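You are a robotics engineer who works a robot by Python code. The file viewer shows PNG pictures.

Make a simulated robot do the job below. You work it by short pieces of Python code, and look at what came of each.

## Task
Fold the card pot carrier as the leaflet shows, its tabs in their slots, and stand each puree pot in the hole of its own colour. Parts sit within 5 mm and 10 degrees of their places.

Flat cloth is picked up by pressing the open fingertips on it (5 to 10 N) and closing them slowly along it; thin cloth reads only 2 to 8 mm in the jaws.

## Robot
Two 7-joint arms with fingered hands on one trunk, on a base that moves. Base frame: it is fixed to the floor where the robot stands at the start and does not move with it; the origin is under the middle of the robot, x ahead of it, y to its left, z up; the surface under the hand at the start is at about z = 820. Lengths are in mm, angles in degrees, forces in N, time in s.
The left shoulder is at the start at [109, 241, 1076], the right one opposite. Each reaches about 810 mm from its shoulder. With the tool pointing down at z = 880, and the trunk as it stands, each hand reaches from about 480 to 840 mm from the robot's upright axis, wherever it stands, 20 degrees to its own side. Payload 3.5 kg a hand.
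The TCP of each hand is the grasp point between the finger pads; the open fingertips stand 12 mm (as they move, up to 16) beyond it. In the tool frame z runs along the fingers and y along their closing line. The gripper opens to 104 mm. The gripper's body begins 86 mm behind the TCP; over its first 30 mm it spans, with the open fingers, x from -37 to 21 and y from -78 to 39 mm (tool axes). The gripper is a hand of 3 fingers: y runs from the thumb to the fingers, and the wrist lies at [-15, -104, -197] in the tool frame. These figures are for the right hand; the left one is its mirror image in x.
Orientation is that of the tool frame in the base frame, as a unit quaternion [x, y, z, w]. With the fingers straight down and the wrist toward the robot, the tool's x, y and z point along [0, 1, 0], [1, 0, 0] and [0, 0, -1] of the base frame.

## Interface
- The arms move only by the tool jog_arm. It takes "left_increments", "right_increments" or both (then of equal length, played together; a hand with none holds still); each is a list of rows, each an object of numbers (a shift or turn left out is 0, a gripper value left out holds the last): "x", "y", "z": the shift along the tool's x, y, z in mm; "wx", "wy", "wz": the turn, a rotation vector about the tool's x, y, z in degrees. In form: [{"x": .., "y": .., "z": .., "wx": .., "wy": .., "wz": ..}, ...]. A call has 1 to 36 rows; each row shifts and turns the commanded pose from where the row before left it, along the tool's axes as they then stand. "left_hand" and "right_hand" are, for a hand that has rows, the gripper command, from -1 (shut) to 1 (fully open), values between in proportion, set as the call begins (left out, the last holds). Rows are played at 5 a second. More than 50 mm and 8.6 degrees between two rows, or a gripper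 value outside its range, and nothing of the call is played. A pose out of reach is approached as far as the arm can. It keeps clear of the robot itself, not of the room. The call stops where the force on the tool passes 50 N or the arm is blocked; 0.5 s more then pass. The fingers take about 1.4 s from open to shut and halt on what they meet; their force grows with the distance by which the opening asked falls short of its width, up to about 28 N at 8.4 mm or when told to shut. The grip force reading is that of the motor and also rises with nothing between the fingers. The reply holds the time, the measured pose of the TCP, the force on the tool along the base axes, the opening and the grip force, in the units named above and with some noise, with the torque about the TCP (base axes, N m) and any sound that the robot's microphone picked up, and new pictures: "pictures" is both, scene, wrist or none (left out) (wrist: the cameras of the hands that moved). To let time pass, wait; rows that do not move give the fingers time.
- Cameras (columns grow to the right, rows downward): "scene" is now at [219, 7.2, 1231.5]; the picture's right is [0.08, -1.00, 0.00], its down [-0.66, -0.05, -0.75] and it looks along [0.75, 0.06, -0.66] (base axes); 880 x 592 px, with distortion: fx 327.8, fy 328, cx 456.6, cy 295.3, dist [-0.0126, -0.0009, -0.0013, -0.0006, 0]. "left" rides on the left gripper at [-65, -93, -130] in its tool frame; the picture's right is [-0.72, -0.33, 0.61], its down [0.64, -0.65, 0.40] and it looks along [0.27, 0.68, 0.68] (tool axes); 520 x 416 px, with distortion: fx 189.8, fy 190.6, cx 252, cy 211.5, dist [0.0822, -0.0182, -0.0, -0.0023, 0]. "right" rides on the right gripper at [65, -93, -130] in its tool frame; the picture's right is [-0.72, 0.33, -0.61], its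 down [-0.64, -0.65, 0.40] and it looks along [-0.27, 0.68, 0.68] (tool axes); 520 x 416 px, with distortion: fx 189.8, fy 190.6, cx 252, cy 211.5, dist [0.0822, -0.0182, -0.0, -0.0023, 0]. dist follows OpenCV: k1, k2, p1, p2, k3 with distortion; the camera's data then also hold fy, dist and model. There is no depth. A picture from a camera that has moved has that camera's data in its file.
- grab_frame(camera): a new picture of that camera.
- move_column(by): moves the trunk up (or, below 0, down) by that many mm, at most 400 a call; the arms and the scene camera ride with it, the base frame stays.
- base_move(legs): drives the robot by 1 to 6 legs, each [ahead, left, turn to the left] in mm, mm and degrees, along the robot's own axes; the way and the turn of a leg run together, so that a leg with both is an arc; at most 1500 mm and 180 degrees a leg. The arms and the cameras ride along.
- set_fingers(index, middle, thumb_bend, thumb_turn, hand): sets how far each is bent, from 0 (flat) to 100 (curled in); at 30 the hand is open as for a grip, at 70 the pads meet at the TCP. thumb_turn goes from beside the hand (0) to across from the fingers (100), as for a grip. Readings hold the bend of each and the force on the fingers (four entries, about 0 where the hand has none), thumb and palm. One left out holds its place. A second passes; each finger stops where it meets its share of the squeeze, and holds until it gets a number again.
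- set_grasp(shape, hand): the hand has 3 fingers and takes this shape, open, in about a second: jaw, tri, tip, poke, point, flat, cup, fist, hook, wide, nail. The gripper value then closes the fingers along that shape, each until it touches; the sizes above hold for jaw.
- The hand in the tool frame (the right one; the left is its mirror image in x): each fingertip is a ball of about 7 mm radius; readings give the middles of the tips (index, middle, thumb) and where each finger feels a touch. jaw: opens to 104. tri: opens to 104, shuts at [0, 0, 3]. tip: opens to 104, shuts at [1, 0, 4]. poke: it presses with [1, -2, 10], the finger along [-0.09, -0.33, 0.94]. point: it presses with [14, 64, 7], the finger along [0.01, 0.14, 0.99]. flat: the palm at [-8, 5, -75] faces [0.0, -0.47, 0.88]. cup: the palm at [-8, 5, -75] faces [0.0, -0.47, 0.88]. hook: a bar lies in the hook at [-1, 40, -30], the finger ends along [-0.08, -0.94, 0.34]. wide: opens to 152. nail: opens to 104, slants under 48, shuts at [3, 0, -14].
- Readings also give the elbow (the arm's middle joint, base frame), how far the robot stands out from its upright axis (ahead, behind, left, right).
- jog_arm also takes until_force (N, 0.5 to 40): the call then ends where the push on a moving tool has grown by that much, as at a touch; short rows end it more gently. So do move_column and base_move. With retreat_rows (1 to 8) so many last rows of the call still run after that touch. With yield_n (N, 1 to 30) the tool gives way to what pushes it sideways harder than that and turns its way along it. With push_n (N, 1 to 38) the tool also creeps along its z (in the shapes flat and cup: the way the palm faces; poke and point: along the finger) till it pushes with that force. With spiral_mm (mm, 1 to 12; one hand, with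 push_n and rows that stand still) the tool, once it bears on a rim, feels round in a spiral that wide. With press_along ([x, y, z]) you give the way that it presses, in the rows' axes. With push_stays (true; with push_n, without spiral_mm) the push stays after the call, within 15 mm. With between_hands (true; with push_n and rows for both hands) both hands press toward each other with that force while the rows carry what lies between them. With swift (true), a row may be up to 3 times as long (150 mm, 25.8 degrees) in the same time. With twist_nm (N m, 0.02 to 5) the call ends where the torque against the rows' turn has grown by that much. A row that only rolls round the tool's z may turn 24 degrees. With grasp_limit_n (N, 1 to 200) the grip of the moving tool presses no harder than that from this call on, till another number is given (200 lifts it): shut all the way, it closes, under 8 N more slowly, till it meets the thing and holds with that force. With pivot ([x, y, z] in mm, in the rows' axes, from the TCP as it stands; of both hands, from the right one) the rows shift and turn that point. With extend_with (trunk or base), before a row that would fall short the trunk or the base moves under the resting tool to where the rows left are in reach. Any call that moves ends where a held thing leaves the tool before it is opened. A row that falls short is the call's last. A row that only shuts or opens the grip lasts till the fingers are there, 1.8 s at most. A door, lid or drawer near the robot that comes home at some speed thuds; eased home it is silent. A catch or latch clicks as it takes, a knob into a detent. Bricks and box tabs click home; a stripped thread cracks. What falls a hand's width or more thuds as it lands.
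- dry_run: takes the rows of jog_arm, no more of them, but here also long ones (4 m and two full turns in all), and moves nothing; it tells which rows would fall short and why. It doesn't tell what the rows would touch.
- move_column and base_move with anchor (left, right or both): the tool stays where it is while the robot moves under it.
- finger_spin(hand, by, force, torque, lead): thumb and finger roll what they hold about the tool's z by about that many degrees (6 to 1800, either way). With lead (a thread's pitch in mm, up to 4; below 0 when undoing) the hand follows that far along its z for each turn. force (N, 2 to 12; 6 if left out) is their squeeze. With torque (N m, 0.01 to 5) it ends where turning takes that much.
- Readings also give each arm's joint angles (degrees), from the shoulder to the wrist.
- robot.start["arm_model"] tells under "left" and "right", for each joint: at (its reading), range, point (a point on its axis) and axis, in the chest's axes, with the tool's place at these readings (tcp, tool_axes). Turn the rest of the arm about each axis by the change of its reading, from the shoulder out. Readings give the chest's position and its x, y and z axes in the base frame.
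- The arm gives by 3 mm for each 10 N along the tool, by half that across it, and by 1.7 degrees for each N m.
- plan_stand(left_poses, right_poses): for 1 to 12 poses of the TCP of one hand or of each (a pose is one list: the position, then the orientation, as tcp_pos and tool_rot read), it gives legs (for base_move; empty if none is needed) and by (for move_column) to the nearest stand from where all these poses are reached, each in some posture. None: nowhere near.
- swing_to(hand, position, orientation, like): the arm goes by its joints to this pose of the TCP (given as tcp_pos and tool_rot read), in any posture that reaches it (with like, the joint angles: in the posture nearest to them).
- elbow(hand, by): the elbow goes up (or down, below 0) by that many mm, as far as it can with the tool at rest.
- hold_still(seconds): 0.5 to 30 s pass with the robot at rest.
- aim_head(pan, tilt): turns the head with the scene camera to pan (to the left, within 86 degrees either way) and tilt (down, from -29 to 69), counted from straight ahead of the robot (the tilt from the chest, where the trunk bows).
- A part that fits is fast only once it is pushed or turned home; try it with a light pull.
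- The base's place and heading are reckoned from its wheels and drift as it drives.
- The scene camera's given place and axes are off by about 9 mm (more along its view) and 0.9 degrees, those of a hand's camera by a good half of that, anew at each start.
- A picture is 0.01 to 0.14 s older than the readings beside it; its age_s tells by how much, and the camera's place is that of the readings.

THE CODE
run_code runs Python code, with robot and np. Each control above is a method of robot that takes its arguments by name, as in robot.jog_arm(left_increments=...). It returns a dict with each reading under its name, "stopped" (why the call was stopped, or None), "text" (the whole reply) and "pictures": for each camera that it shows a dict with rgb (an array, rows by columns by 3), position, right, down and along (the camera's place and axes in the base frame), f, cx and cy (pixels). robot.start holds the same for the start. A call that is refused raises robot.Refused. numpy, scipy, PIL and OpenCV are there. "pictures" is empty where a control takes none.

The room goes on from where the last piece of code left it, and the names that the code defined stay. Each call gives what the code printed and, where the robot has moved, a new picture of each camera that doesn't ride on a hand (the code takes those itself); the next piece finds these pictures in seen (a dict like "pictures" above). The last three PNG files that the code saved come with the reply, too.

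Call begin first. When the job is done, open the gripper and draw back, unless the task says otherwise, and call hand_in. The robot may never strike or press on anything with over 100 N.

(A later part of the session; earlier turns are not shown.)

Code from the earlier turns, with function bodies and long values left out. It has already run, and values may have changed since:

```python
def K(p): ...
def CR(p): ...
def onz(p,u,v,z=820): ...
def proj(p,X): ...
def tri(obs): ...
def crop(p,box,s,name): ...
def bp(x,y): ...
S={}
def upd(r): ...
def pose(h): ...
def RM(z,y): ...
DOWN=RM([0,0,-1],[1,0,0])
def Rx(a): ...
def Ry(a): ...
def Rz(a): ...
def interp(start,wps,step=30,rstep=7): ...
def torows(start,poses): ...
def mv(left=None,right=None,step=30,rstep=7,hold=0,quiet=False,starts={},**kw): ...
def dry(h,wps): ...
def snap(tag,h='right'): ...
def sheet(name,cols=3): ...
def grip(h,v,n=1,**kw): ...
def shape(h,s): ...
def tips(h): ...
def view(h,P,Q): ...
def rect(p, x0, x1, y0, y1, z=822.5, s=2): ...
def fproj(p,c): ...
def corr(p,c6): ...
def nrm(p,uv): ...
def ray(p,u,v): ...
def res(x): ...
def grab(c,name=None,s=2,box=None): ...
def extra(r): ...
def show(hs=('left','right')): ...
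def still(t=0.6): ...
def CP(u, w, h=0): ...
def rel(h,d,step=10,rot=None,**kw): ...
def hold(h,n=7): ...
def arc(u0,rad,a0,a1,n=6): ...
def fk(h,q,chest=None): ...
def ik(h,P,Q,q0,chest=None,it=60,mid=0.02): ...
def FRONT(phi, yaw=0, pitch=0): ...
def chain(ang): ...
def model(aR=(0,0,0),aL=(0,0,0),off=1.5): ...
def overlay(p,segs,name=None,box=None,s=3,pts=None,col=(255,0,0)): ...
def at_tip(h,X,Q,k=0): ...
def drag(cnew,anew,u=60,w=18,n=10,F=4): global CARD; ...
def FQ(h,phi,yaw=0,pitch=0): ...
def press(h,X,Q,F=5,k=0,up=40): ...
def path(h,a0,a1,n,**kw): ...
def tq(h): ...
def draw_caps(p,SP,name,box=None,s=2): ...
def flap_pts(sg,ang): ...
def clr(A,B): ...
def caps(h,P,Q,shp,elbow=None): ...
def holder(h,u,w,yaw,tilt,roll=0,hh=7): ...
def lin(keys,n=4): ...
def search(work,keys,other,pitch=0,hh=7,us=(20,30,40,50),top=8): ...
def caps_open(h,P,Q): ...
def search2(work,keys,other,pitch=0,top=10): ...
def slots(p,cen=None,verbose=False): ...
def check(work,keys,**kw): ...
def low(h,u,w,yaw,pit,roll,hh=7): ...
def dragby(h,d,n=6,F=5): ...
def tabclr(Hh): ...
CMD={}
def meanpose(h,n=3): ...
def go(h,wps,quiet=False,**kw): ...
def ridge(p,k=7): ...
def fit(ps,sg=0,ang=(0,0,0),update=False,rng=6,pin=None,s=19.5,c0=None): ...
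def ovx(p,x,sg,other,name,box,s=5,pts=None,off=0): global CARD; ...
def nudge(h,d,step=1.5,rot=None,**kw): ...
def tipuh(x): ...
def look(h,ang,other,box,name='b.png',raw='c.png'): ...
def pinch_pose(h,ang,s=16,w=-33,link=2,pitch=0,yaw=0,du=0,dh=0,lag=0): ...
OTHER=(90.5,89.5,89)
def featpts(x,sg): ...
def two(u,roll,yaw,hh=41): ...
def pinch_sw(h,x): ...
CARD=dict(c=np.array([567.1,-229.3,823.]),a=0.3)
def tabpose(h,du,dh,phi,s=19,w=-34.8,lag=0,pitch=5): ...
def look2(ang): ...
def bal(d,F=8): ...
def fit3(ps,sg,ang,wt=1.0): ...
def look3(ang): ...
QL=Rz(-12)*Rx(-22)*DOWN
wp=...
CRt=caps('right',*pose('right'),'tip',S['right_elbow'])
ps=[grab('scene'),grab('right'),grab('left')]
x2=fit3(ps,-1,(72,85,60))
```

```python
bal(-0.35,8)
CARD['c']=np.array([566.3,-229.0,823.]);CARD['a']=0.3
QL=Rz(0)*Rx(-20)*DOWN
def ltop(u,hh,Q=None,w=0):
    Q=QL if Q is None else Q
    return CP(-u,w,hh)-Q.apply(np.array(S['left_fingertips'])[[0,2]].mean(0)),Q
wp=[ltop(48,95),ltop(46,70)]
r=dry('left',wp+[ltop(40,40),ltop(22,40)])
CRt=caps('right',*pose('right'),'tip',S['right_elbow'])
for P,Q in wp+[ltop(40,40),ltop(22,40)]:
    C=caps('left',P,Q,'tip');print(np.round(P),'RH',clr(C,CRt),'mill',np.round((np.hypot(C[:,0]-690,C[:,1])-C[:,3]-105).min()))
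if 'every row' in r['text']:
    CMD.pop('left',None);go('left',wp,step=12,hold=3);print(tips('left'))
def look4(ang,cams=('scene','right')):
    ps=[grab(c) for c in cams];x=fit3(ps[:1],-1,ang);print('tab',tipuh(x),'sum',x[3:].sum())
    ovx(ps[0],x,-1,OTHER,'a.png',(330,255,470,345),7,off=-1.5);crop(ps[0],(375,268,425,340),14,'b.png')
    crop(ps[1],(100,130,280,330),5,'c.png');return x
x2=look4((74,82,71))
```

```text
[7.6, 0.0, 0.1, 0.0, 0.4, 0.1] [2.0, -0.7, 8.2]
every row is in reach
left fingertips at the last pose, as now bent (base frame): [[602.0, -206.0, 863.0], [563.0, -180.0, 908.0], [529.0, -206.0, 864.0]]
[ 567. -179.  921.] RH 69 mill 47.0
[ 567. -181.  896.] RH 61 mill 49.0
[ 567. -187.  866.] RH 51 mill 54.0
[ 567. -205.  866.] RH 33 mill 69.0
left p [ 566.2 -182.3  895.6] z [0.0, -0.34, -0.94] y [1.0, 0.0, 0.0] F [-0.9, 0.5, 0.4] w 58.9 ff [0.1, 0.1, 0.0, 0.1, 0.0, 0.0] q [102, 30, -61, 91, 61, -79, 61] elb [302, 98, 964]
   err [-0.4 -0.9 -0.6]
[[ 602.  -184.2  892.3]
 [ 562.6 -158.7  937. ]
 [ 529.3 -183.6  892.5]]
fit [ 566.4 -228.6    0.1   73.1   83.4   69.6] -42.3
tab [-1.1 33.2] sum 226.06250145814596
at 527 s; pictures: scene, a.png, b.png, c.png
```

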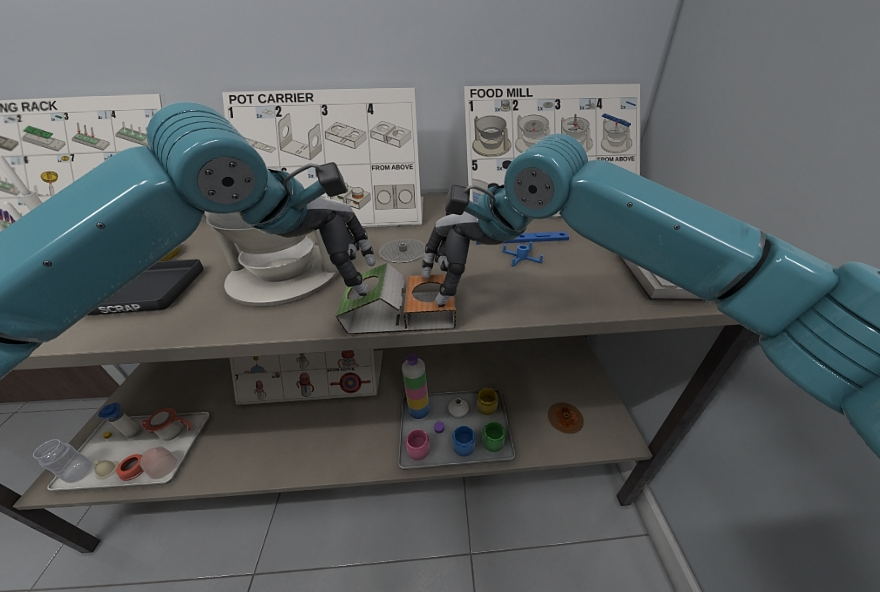

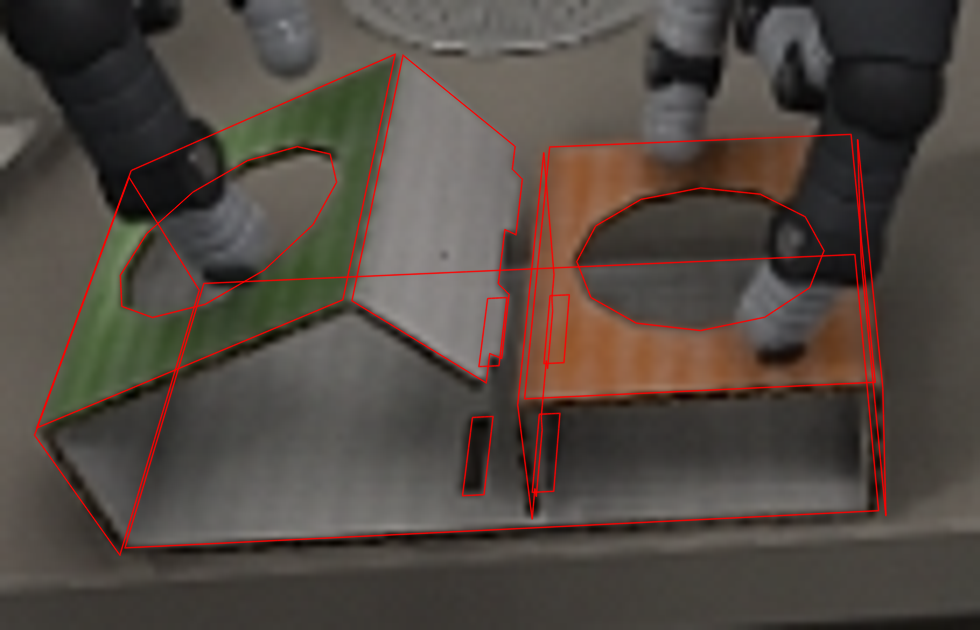

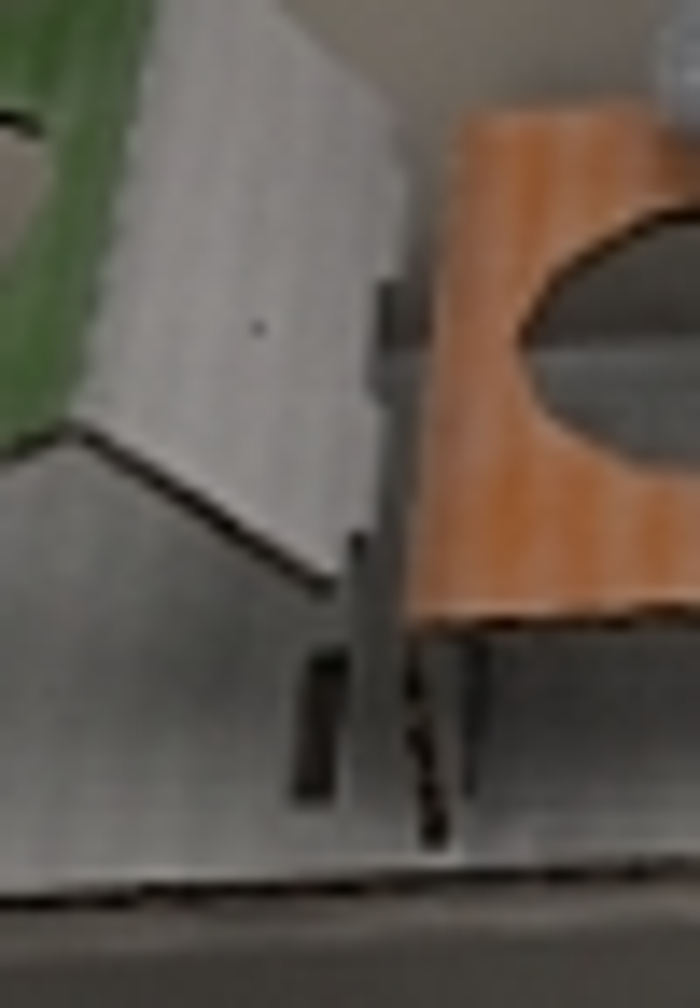

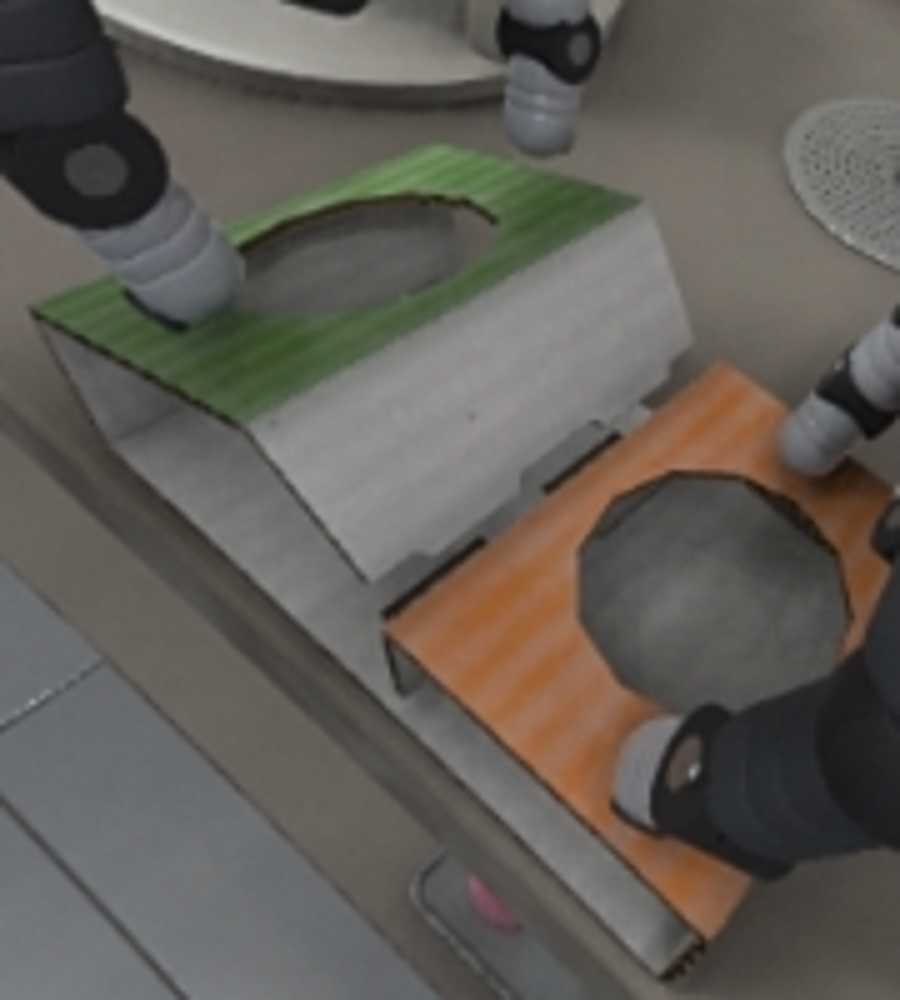

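```python
def arc(th,A=73.2,d0=50,th0=156.5):
    B=np.array([77.4+34.1*np.cos(np.radians(A)),-1.5+34.1*np.sin(np.radians(A))]);t=np.radians(th);d=d0-7*np.radians(th-th0)
    return B+d*np.array([np.cos(t),np.sin(t)])+8.5*np.array([np.sin(t),-np.cos(t)])
print([arc(t) for t in (156.5,164,172,180)])
r=go('left',[ltop(*arc(t)) for t in (156.5,160,164,168,171)],step=3,hold=3);print(r.get('left_mean force'),tips('left'),S['left_touch'])
x2=look4((74,97,71))
```

```text
[array([44.8, 58.9]), array([42.4, 52.8]), array([40.8, 46.3]), array([40.1, 39.6])]
left p [ 565.6 -185.8  874.3] z [0.0, -0.34, -0.94] y [1.0, 0.0, 0.0] F [0.7, -0.1, 0.9] w 59.1 ff [0.0, 0.0, 0.0, 0.1, 0.7, 0.0] q [100, 30, -62, 92, 59, -78, 62] elb [300, 97, 951]
   err [-1.   0.7  1. ]
[-0.11, 0.18, 0.81] [[ 601.4 -187.7  871. ]
 [ 562.  -162.2  915.7]
 [ 528.7 -187.1  871.2]] [None, None, [5.6, -39.6, 10.8]]
fit [ 566.4 -228.7    0.1   72.9   98.8   71.6] -37.2
tab [2.7 9.3] sum 243.3418960862871
at 530 s; pictures: scene, a.png, b.png, c.png
```

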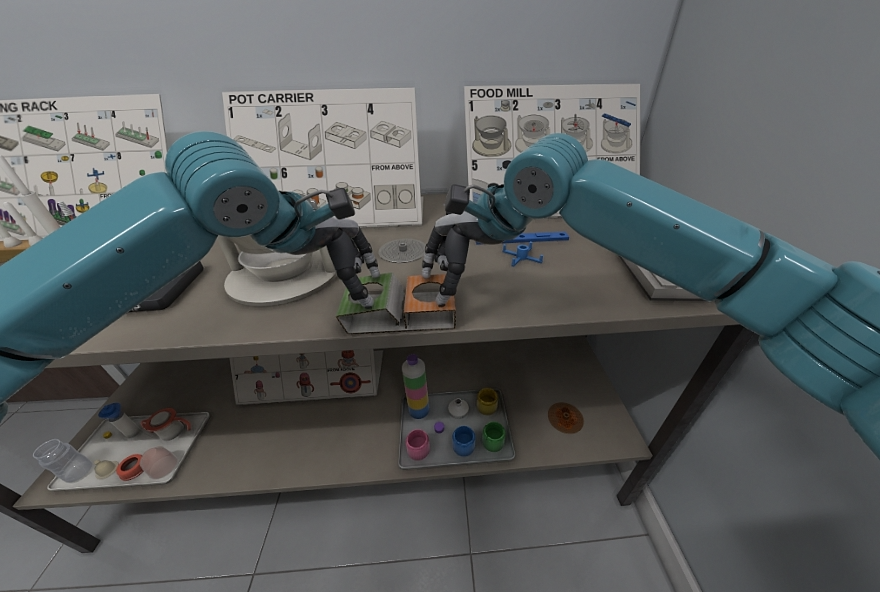

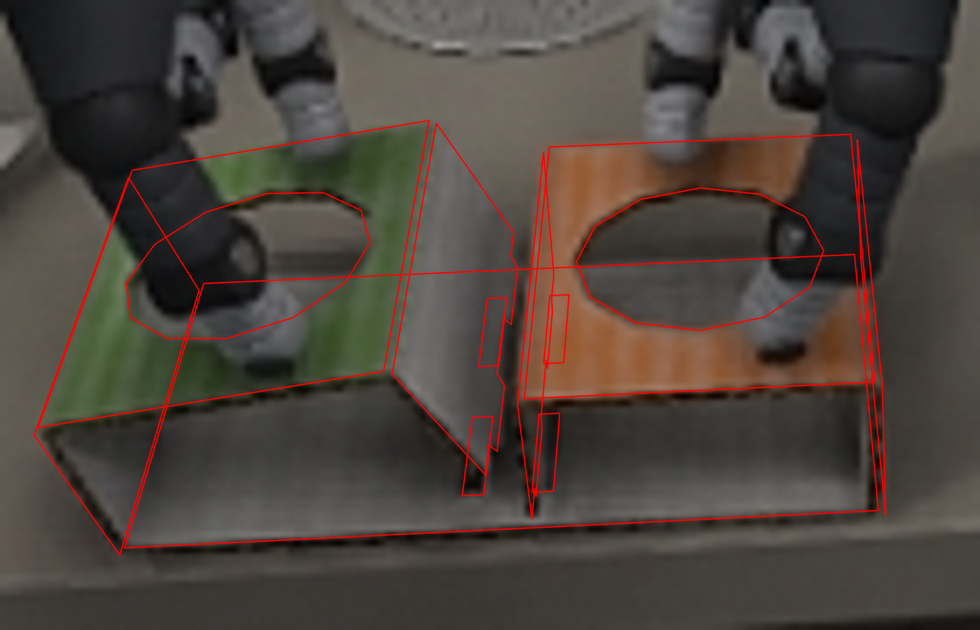

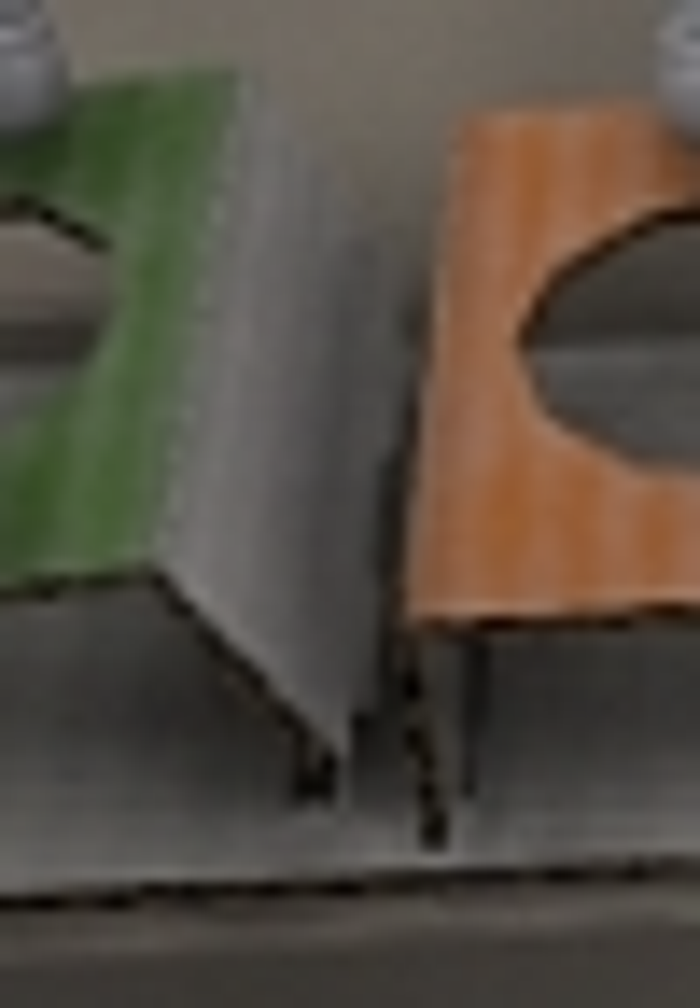

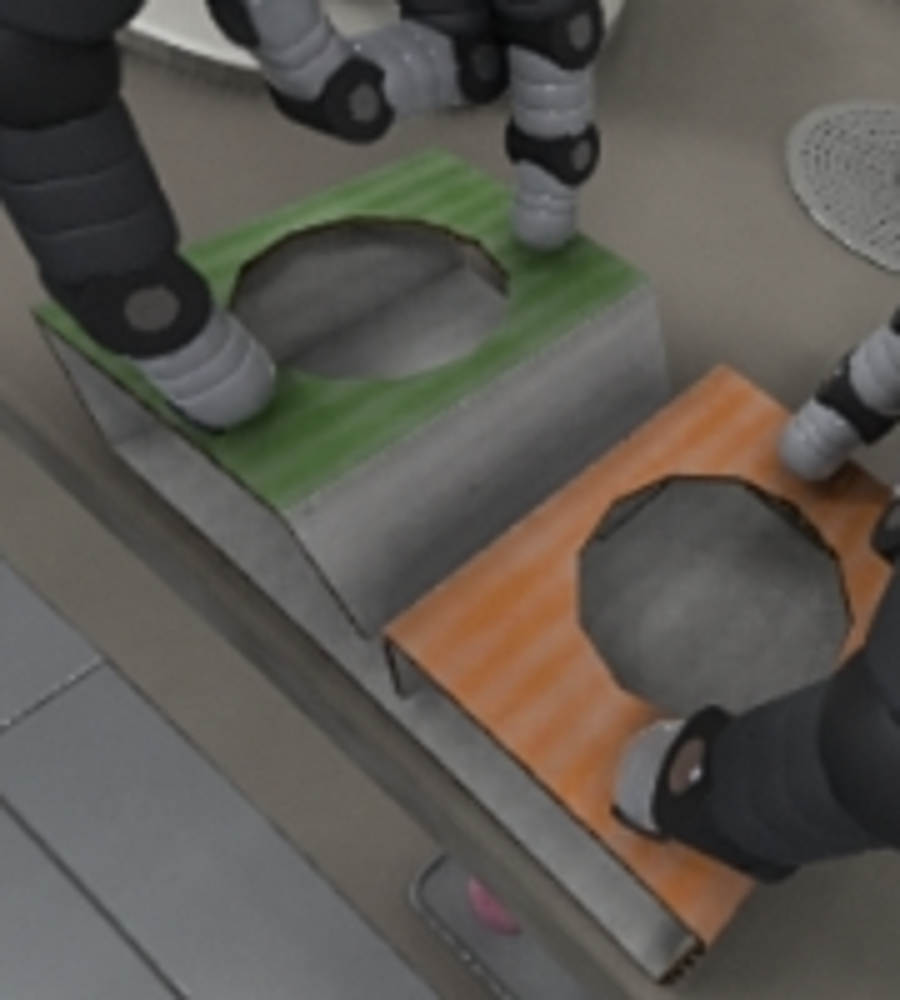

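```python
a=arc(176.5)+[1.5,0]
r=go('left',[ltop(*a)],step=1.2,hold=3);print(r.get('left_mean force'),tips('left'),S['left_touch'])
x2=look4((73,103,71))
```

```text
left p [ 567.  -185.6  869.8] z [0.0, -0.34, -0.94] y [1.0, 0.0, -0.0] F [0.1, 0.7, 0.9] w 59.2 ff [0.0, 0.0, 0.0, 0.0, 1.1, 0.0] q [99, 30, -62, 92, 58, -77, 62] elb [299, 100, 946]
   err [0.4 0.  1.1]
[0.1, -0.1, 1.23] [[ 602.8 -187.5  866.5]
 [ 563.5 -161.9  911.2]
 [ 530.1 -186.9  866.7]] [None, None, [5.8, -41.3, 11.1]]
fit [ 566.4 -228.8    0.1   72.7  105.3   69.4] -34.3
tab [4.4 0.6] sum 247.44329445867172
at 532 s; pictures: scene, a.png, b.png, c.png
```

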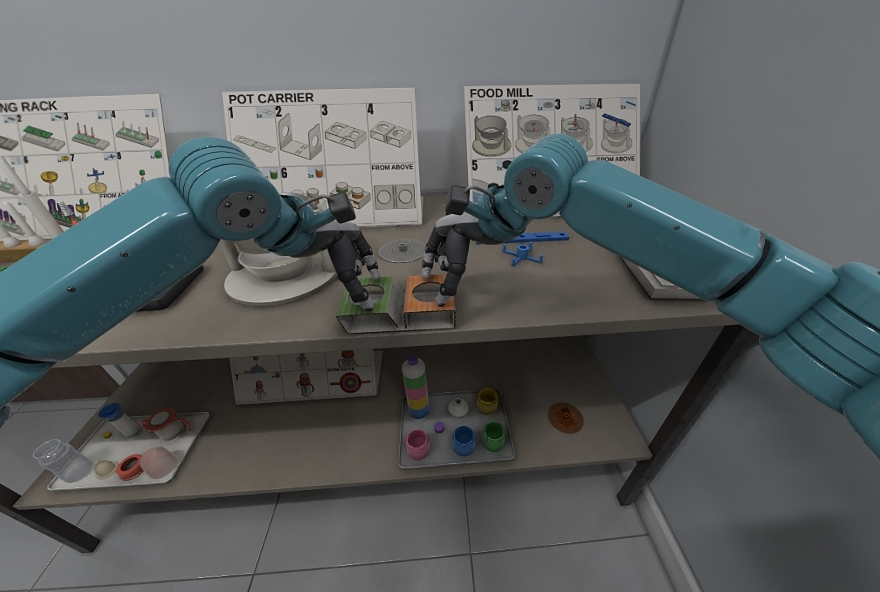

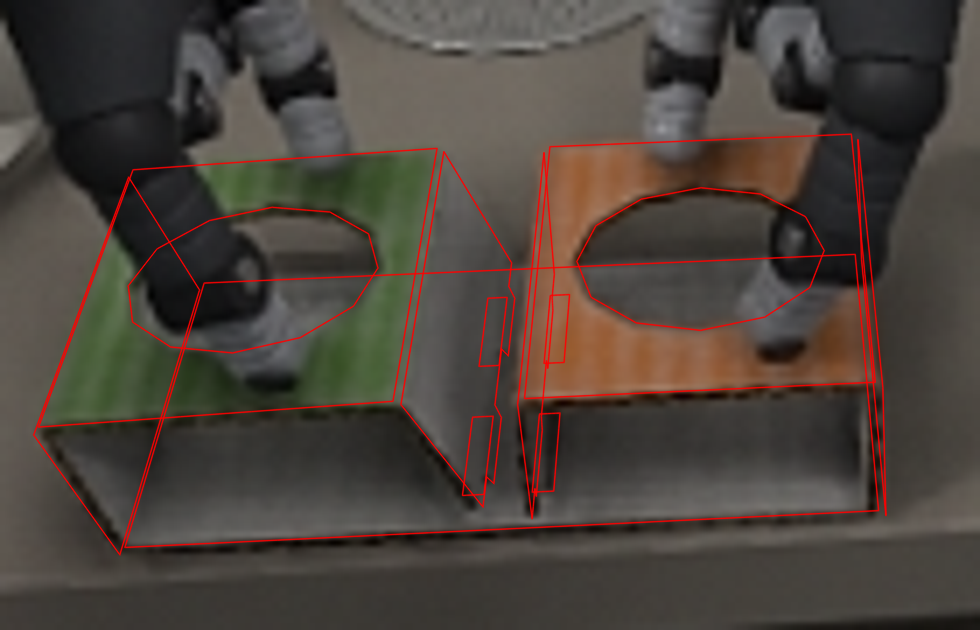

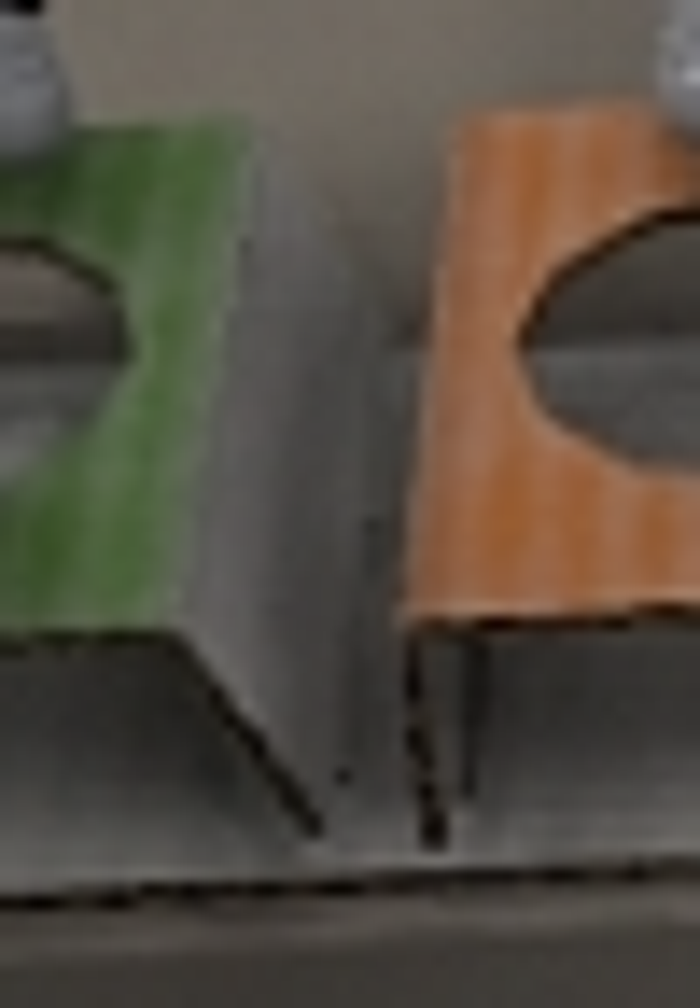

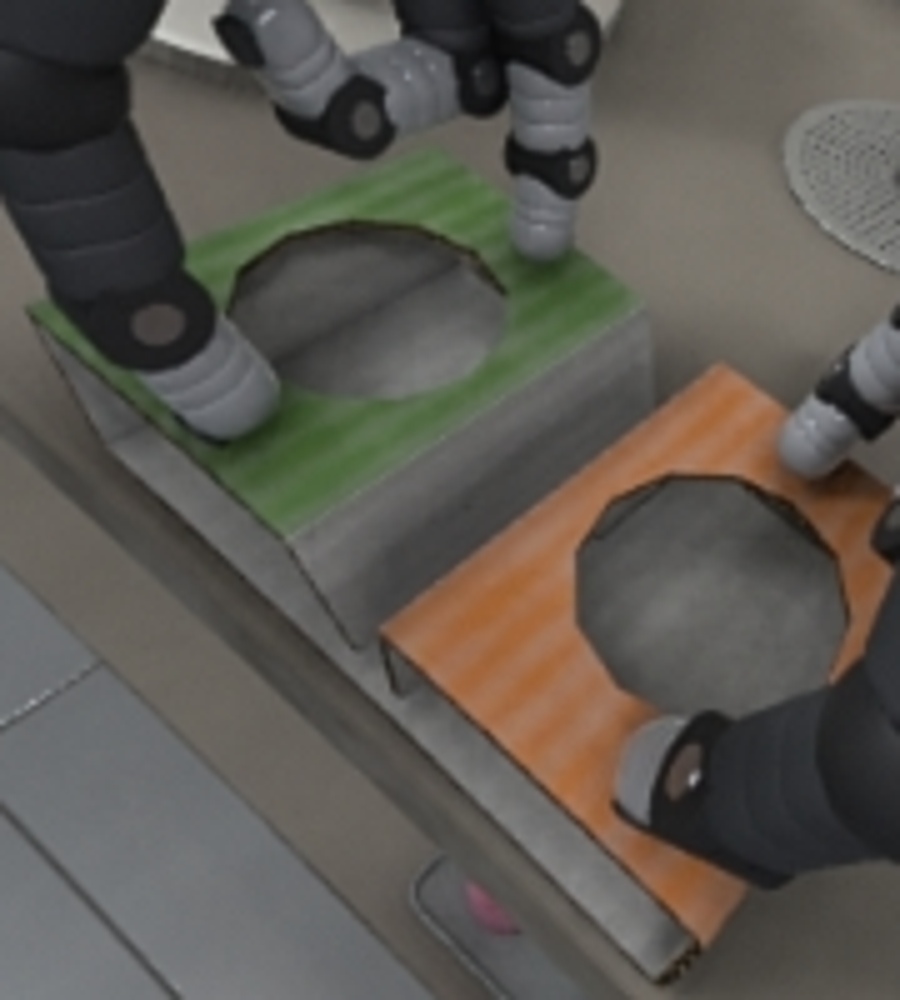

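```python
for i in range(4):
    r=nudge('left',[0,4,-0.1],step=1.3,hold=2,quiet=True);print(pose('left')[0],r.get('left_mean force'),S['left_finger forces'])
    x=fit3([grab('scene')],-1,x2[3:]);print(tipuh(x))
    if 'click' in r['text'] or x[3]<70.5: break
x2=look4(x[3:])
```

```text
[ 565.4 -181.4  869.7] [0.07, -0.48, 1.57] [0.0, 0.0, 0.0, 0.0, 1.9, 0.0]
fit [ 566.4 -228.7    0.    72.8  105.4   69.3] -34.9
[4.4 0.3]
[ 564.9 -175.9  869.9] [0.2, -0.38, 0.81] [0.1, 0.0, 0.1, 0.1, 0.8, 0.0]
fit [ 566.3 -228.6   -0.1   72.9  104.4   69.3] -34.7
[3.9 1.7]
[ 565.4 -174.6  870.9] [0.36, -0.52, 0.99] [0.1, 0.0, 0.0, 0.1, 1.0, 0.0]
fit [ 566.4 -228.6   -0.1   73.2  104.4   69.4] -34.7
[3.9 1.3]
[ 564.5 -171.   870.8] [-0.18, 0.19, 1.52] [0.3, 0.0, 0.0, 0.0, 0.7, 0.0]
fit [ 566.3 -228.5   -0.1   73.3  102.6   69.9] -34.9
[3.2 3.8]
fit [ 566.3 -228.5   -0.1   73.3  102.5   70. ] -35.0
tab [3.3 3.7] sum 245.87730863825018
at 538 s; pictures: scene, a.png, b.png, c.png
```

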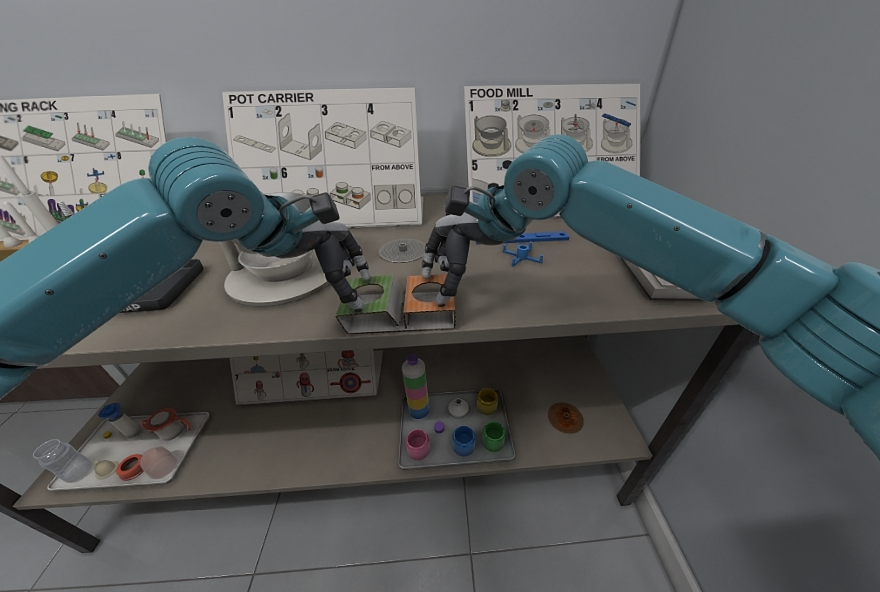

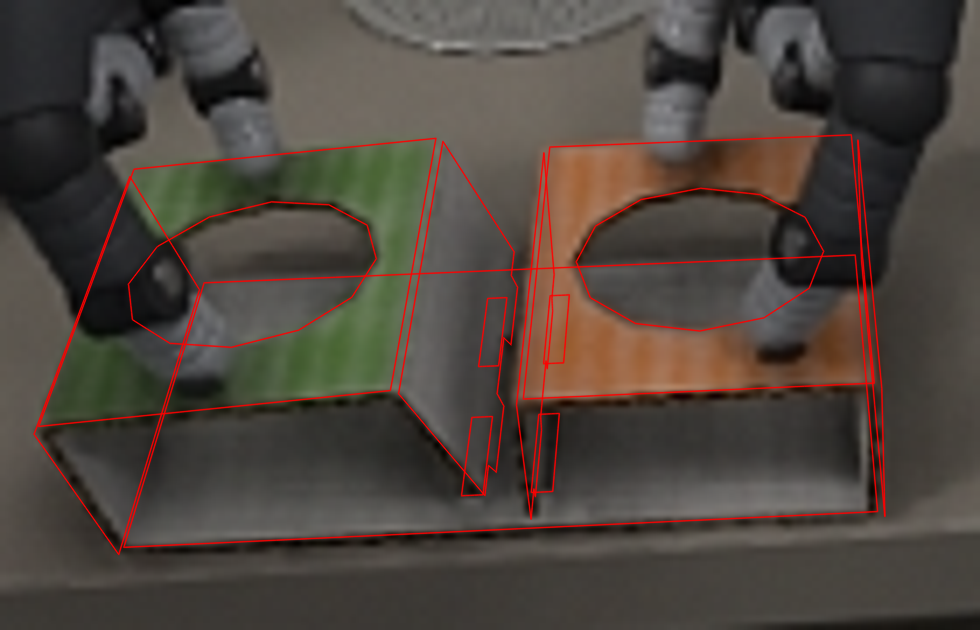

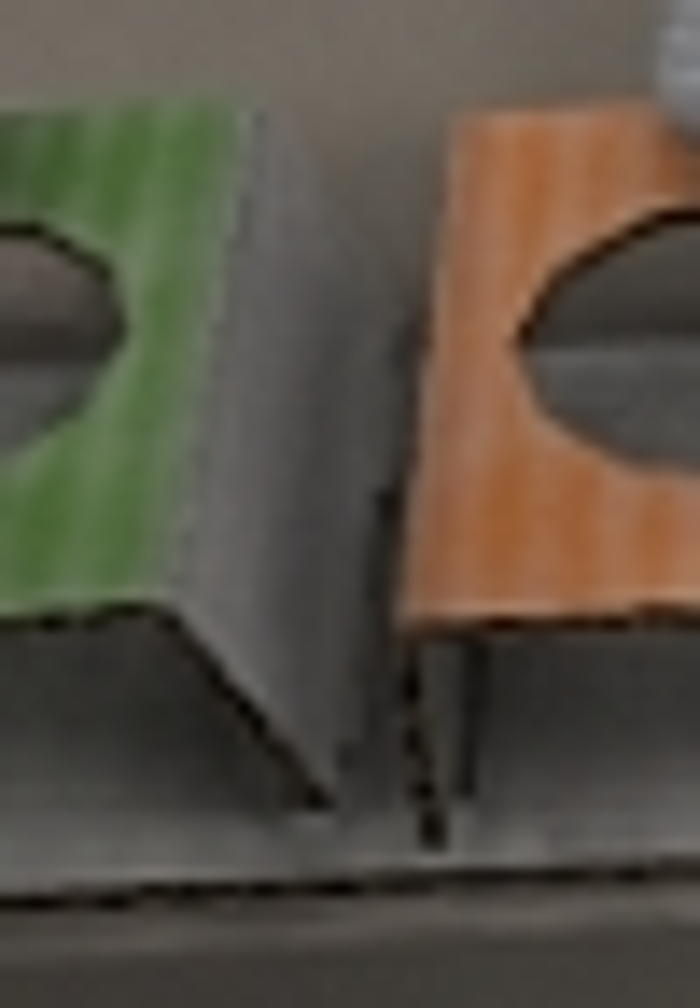

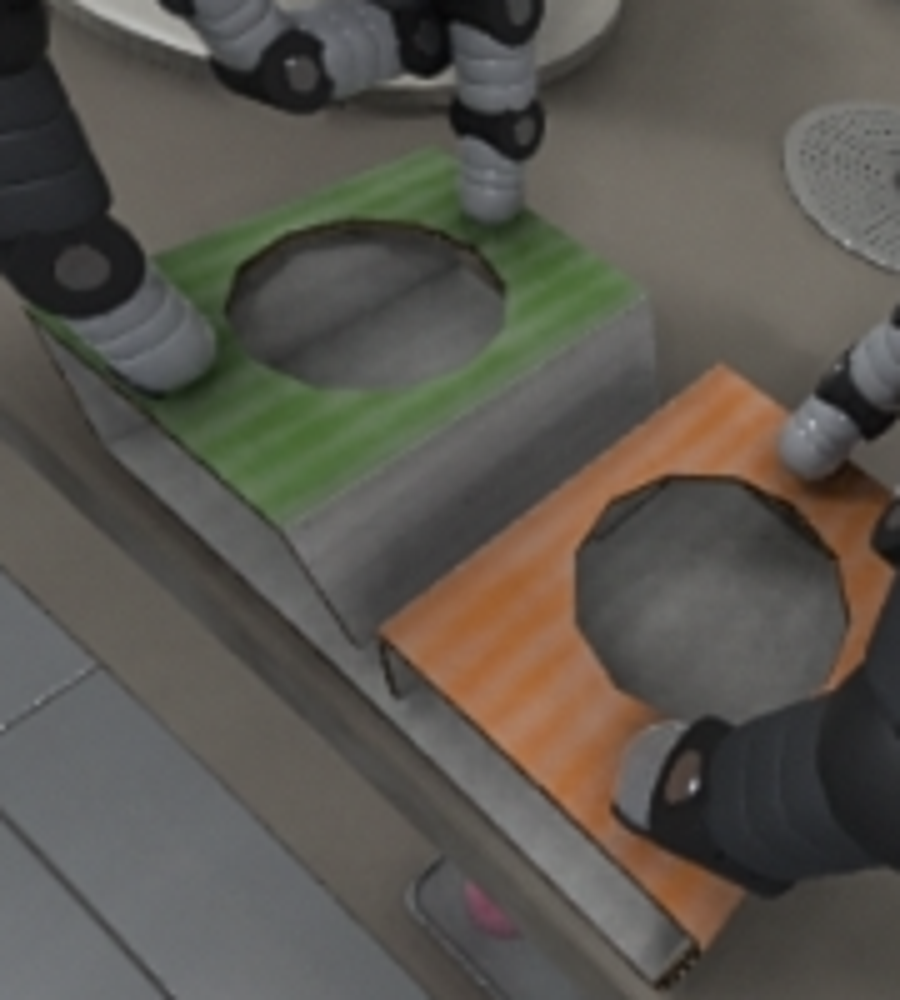

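```python
r=nudge('left',[0,0,45],step=5,hold=1,quiet=True)
shape('left','poke');print(S['left_fingertips']);CMD.pop('left',None)
QP=Rz(-22)*Ry(-28)*Rx(-10)*DOWN
print(QP.inv().apply([0,0,-1]))
def lpk(u,hh,w=35.5): return CP(-u,w,hh)-QP.apply(S['left_fingertips'][0]),QP
a0=arc(156.5,d0=27);print(a0)
wp=[lpk(a0[0]+6,a0[1]+40),lpk(a0[0]+4,a0[1]+10)]
r=dry('left',wp+[lpk(62,39),lpk(42,40)])
CRt=caps('right',*pose('right'),'tip',S['right_elbow'])
for P,Q in wp+[lpk(62,39),lpk(42,40)]:
    C=caps('left',P,Q,'poke');print(np.round(P),'RH',clr(C,CRt),'mill',np.round((np.hypot(C[:,0]-690,C[:,1])-C[:,3]-105).min()),np.round(np.sort(C[:,2]-C[:,3])[:12]))
if 'every row' in r['text']:
    go('left',wp,step=12,hold=3);print(tips('left'))
x2=look4((74,82,71))
```

```text
[[-0.7, 5.4, 4.8], [9.6, -2.6, -42.7], [-10.8, 1.0, -37.1]]
[ 0.2 -0.5  0.9]
[65.9 49.7]
every row is in reach
left fingertips at the last pose, as now bent (base frame): [[601.0, -189.0, 864.0], [580.0, -161.0, 900.0], [578.0, -182.0, 900.0]]
[ 596. -153.  914.] RH 104 mill 35.0 [904. 913. 922. 922. 924. 926. 930. 930. 931. 931. 933. 935.]
[ 596. -155.  884.] RH 101 mill 36.0 [874. 883. 892. 892. 894. 896. 900. 900. 901. 901. 903. 905.]
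[ 596. -163.  864.] RH 93 mill 43.0 [853. 862. 871. 871. 873. 876. 880. 880. 880. 880. 882. 884.]
[ 596. -183.  865.] RH 73 mill 59.0 [854. 863. 872. 872. 874. 877. 881. 881. 881. 881. 883. 885.]
left p [ 593.6 -156.6  886.3] z [0.37, -0.33, -0.87] y [0.82, -0.33, 0.47] F [0.3, 0.8, 0.4] w 0.0 ff [0.1, 0.1, 0.0, 0.0, 0.1, 0.0] q [91, 41, -59, 100, 51, -49, 38] elb [263, 151, 918]
   err [-2.  -1.7  2.1]
[[ 595.  -159.8  884.7]
 [ 577.1 -131.5  923.8]
 [ 573.3 -146.9  921. ]]
fit [ 566.3 -228.4   -0.    73.6   83.1   70.2] -40.5
tab [-1.1 32.6] sum 226.9844213514073
at 546 s; pictures: scene, a.png, b.png, c.png
```

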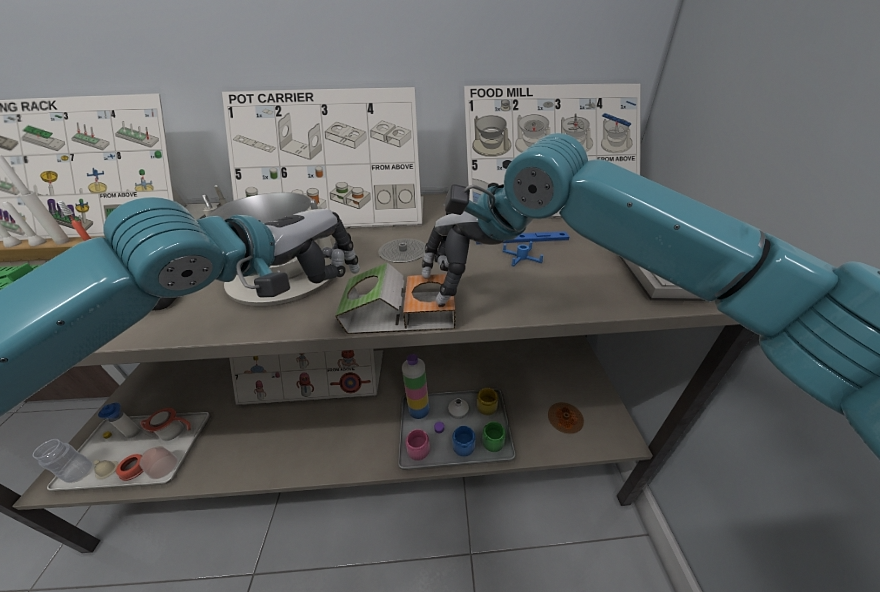

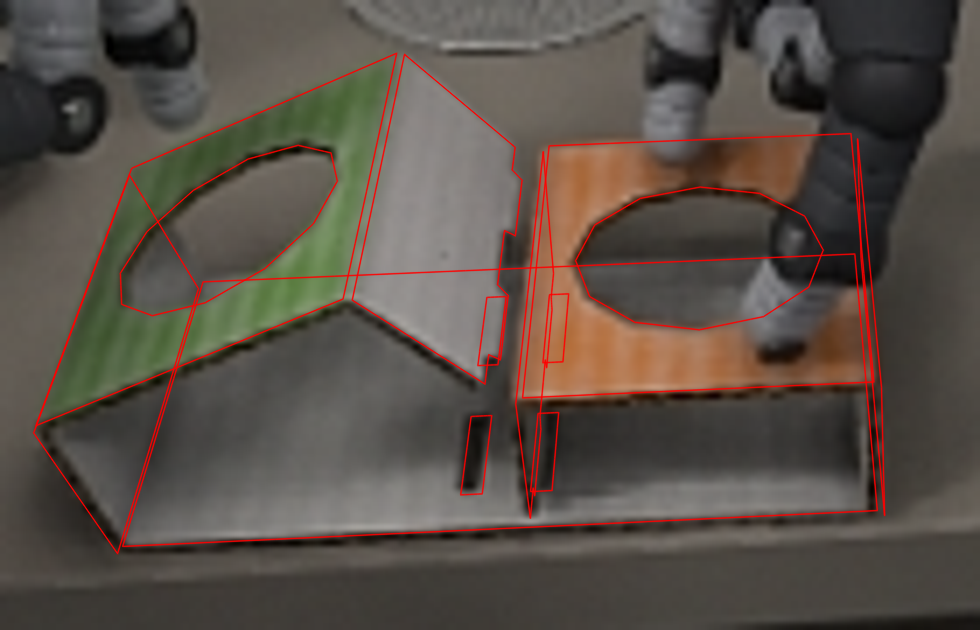

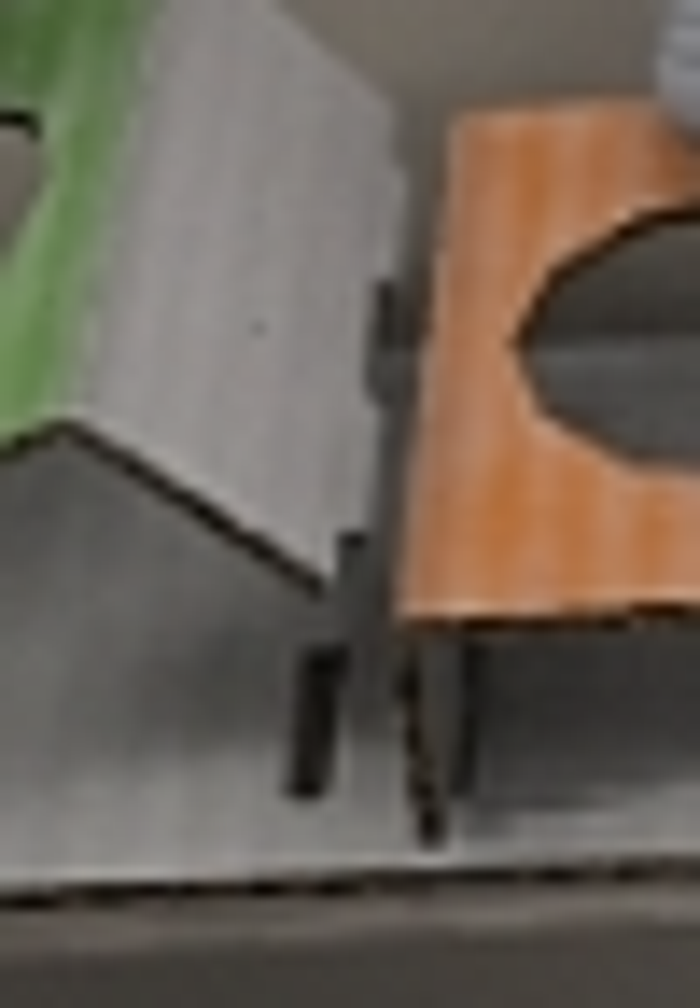

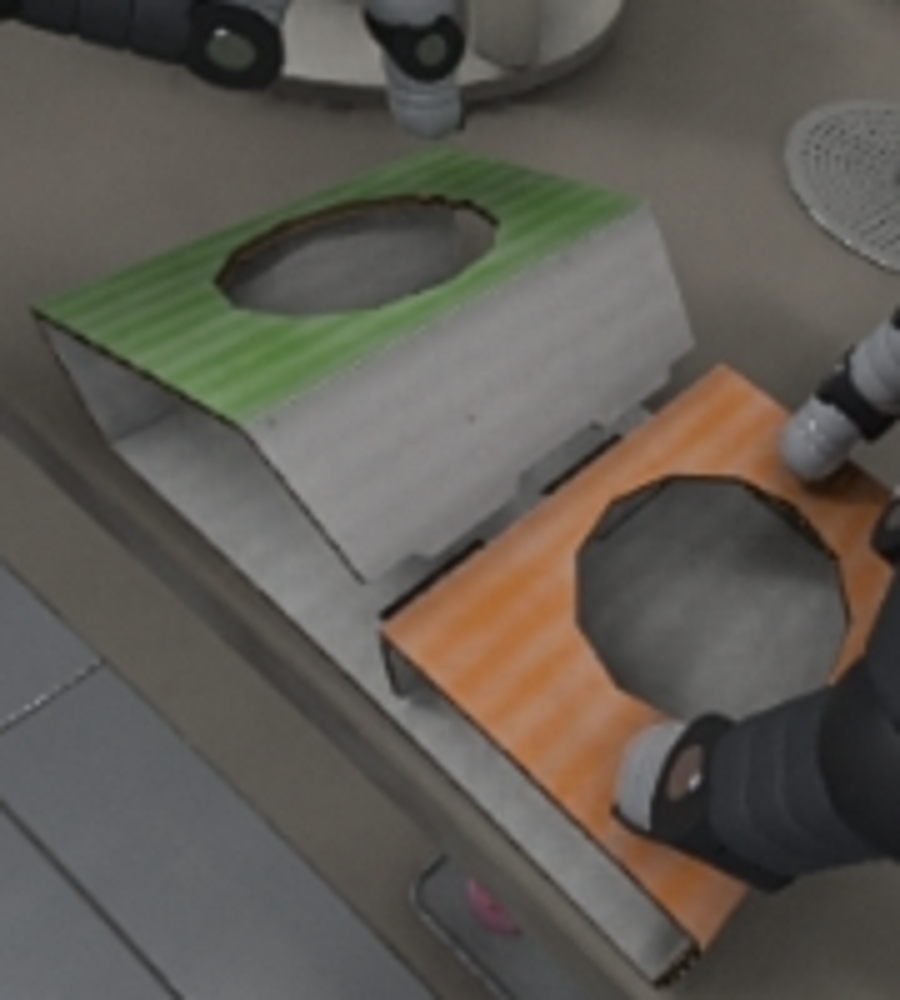

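```python
print(S['left_fingertips'])
FT=np.array(S['left_fingertips'][0])
def lpk(u,hh,w=37.): return CP(-u,w,hh)-QP.apply(FT),QP
go('left',[lpk(a0[0]+3,a0[1]+7)],step=4,hold=2);print(tips('left')[0])
r=go('left',[lpk(*(arc(t,d0=27)+[0.5+(t-156.5)/10,0])) for t in (156.5,162,168,173)],step=2,hold=3);print(r.get('left_mean force'),tips('left')[0],S['left_touch'])
x2=look4((73,98,71))
```

```text
[[-2.0, 1.4, 3.0], [9.2, -4.0, -47.0], [-5.7, -3.4, -40.8]]
left p [ 600.3 -159.4  883.3] z [0.37, -0.33, -0.87] y [0.82, -0.33, 0.47] F [1.1, -0.6, -0.5] w 0.0 ff [0.0, 0.0, 0.0, 0.0, 0.1, 0.0] q [91, 40, -59, 98, 51, -48, 36] elb [263, 147, 919]
   err [-1.3 -2.7  1.9]
[ 601.7 -162.6  881.7]
left p [ 600.9 -162.7  868.6] z [0.37, -0.33, -0.87] y [0.82, -0.33, 0.47] F [-0.7, -0.3, 0.4] w 0.0 ff [0.9, 0.0, 0.0, 0.0, 0.0, 0.0] q [89, 40, -59, 98, 49, -47, 37] elb [263, 144, 909]
   err [-0.7 -2.8  1.3]
[-0.38, -0.13, 0.94] [ 601.1 -166.   867. ] [[-2.0, -3.9, 8.3], None, None]
fit [ 566.3 -228.6   -0.1   73.6   94.1   72. ] -37.8
tab [ 1.1 15.2] sum 239.70181094722642
at 550 s; pictures: scene, a.png, b.png, c.png
```

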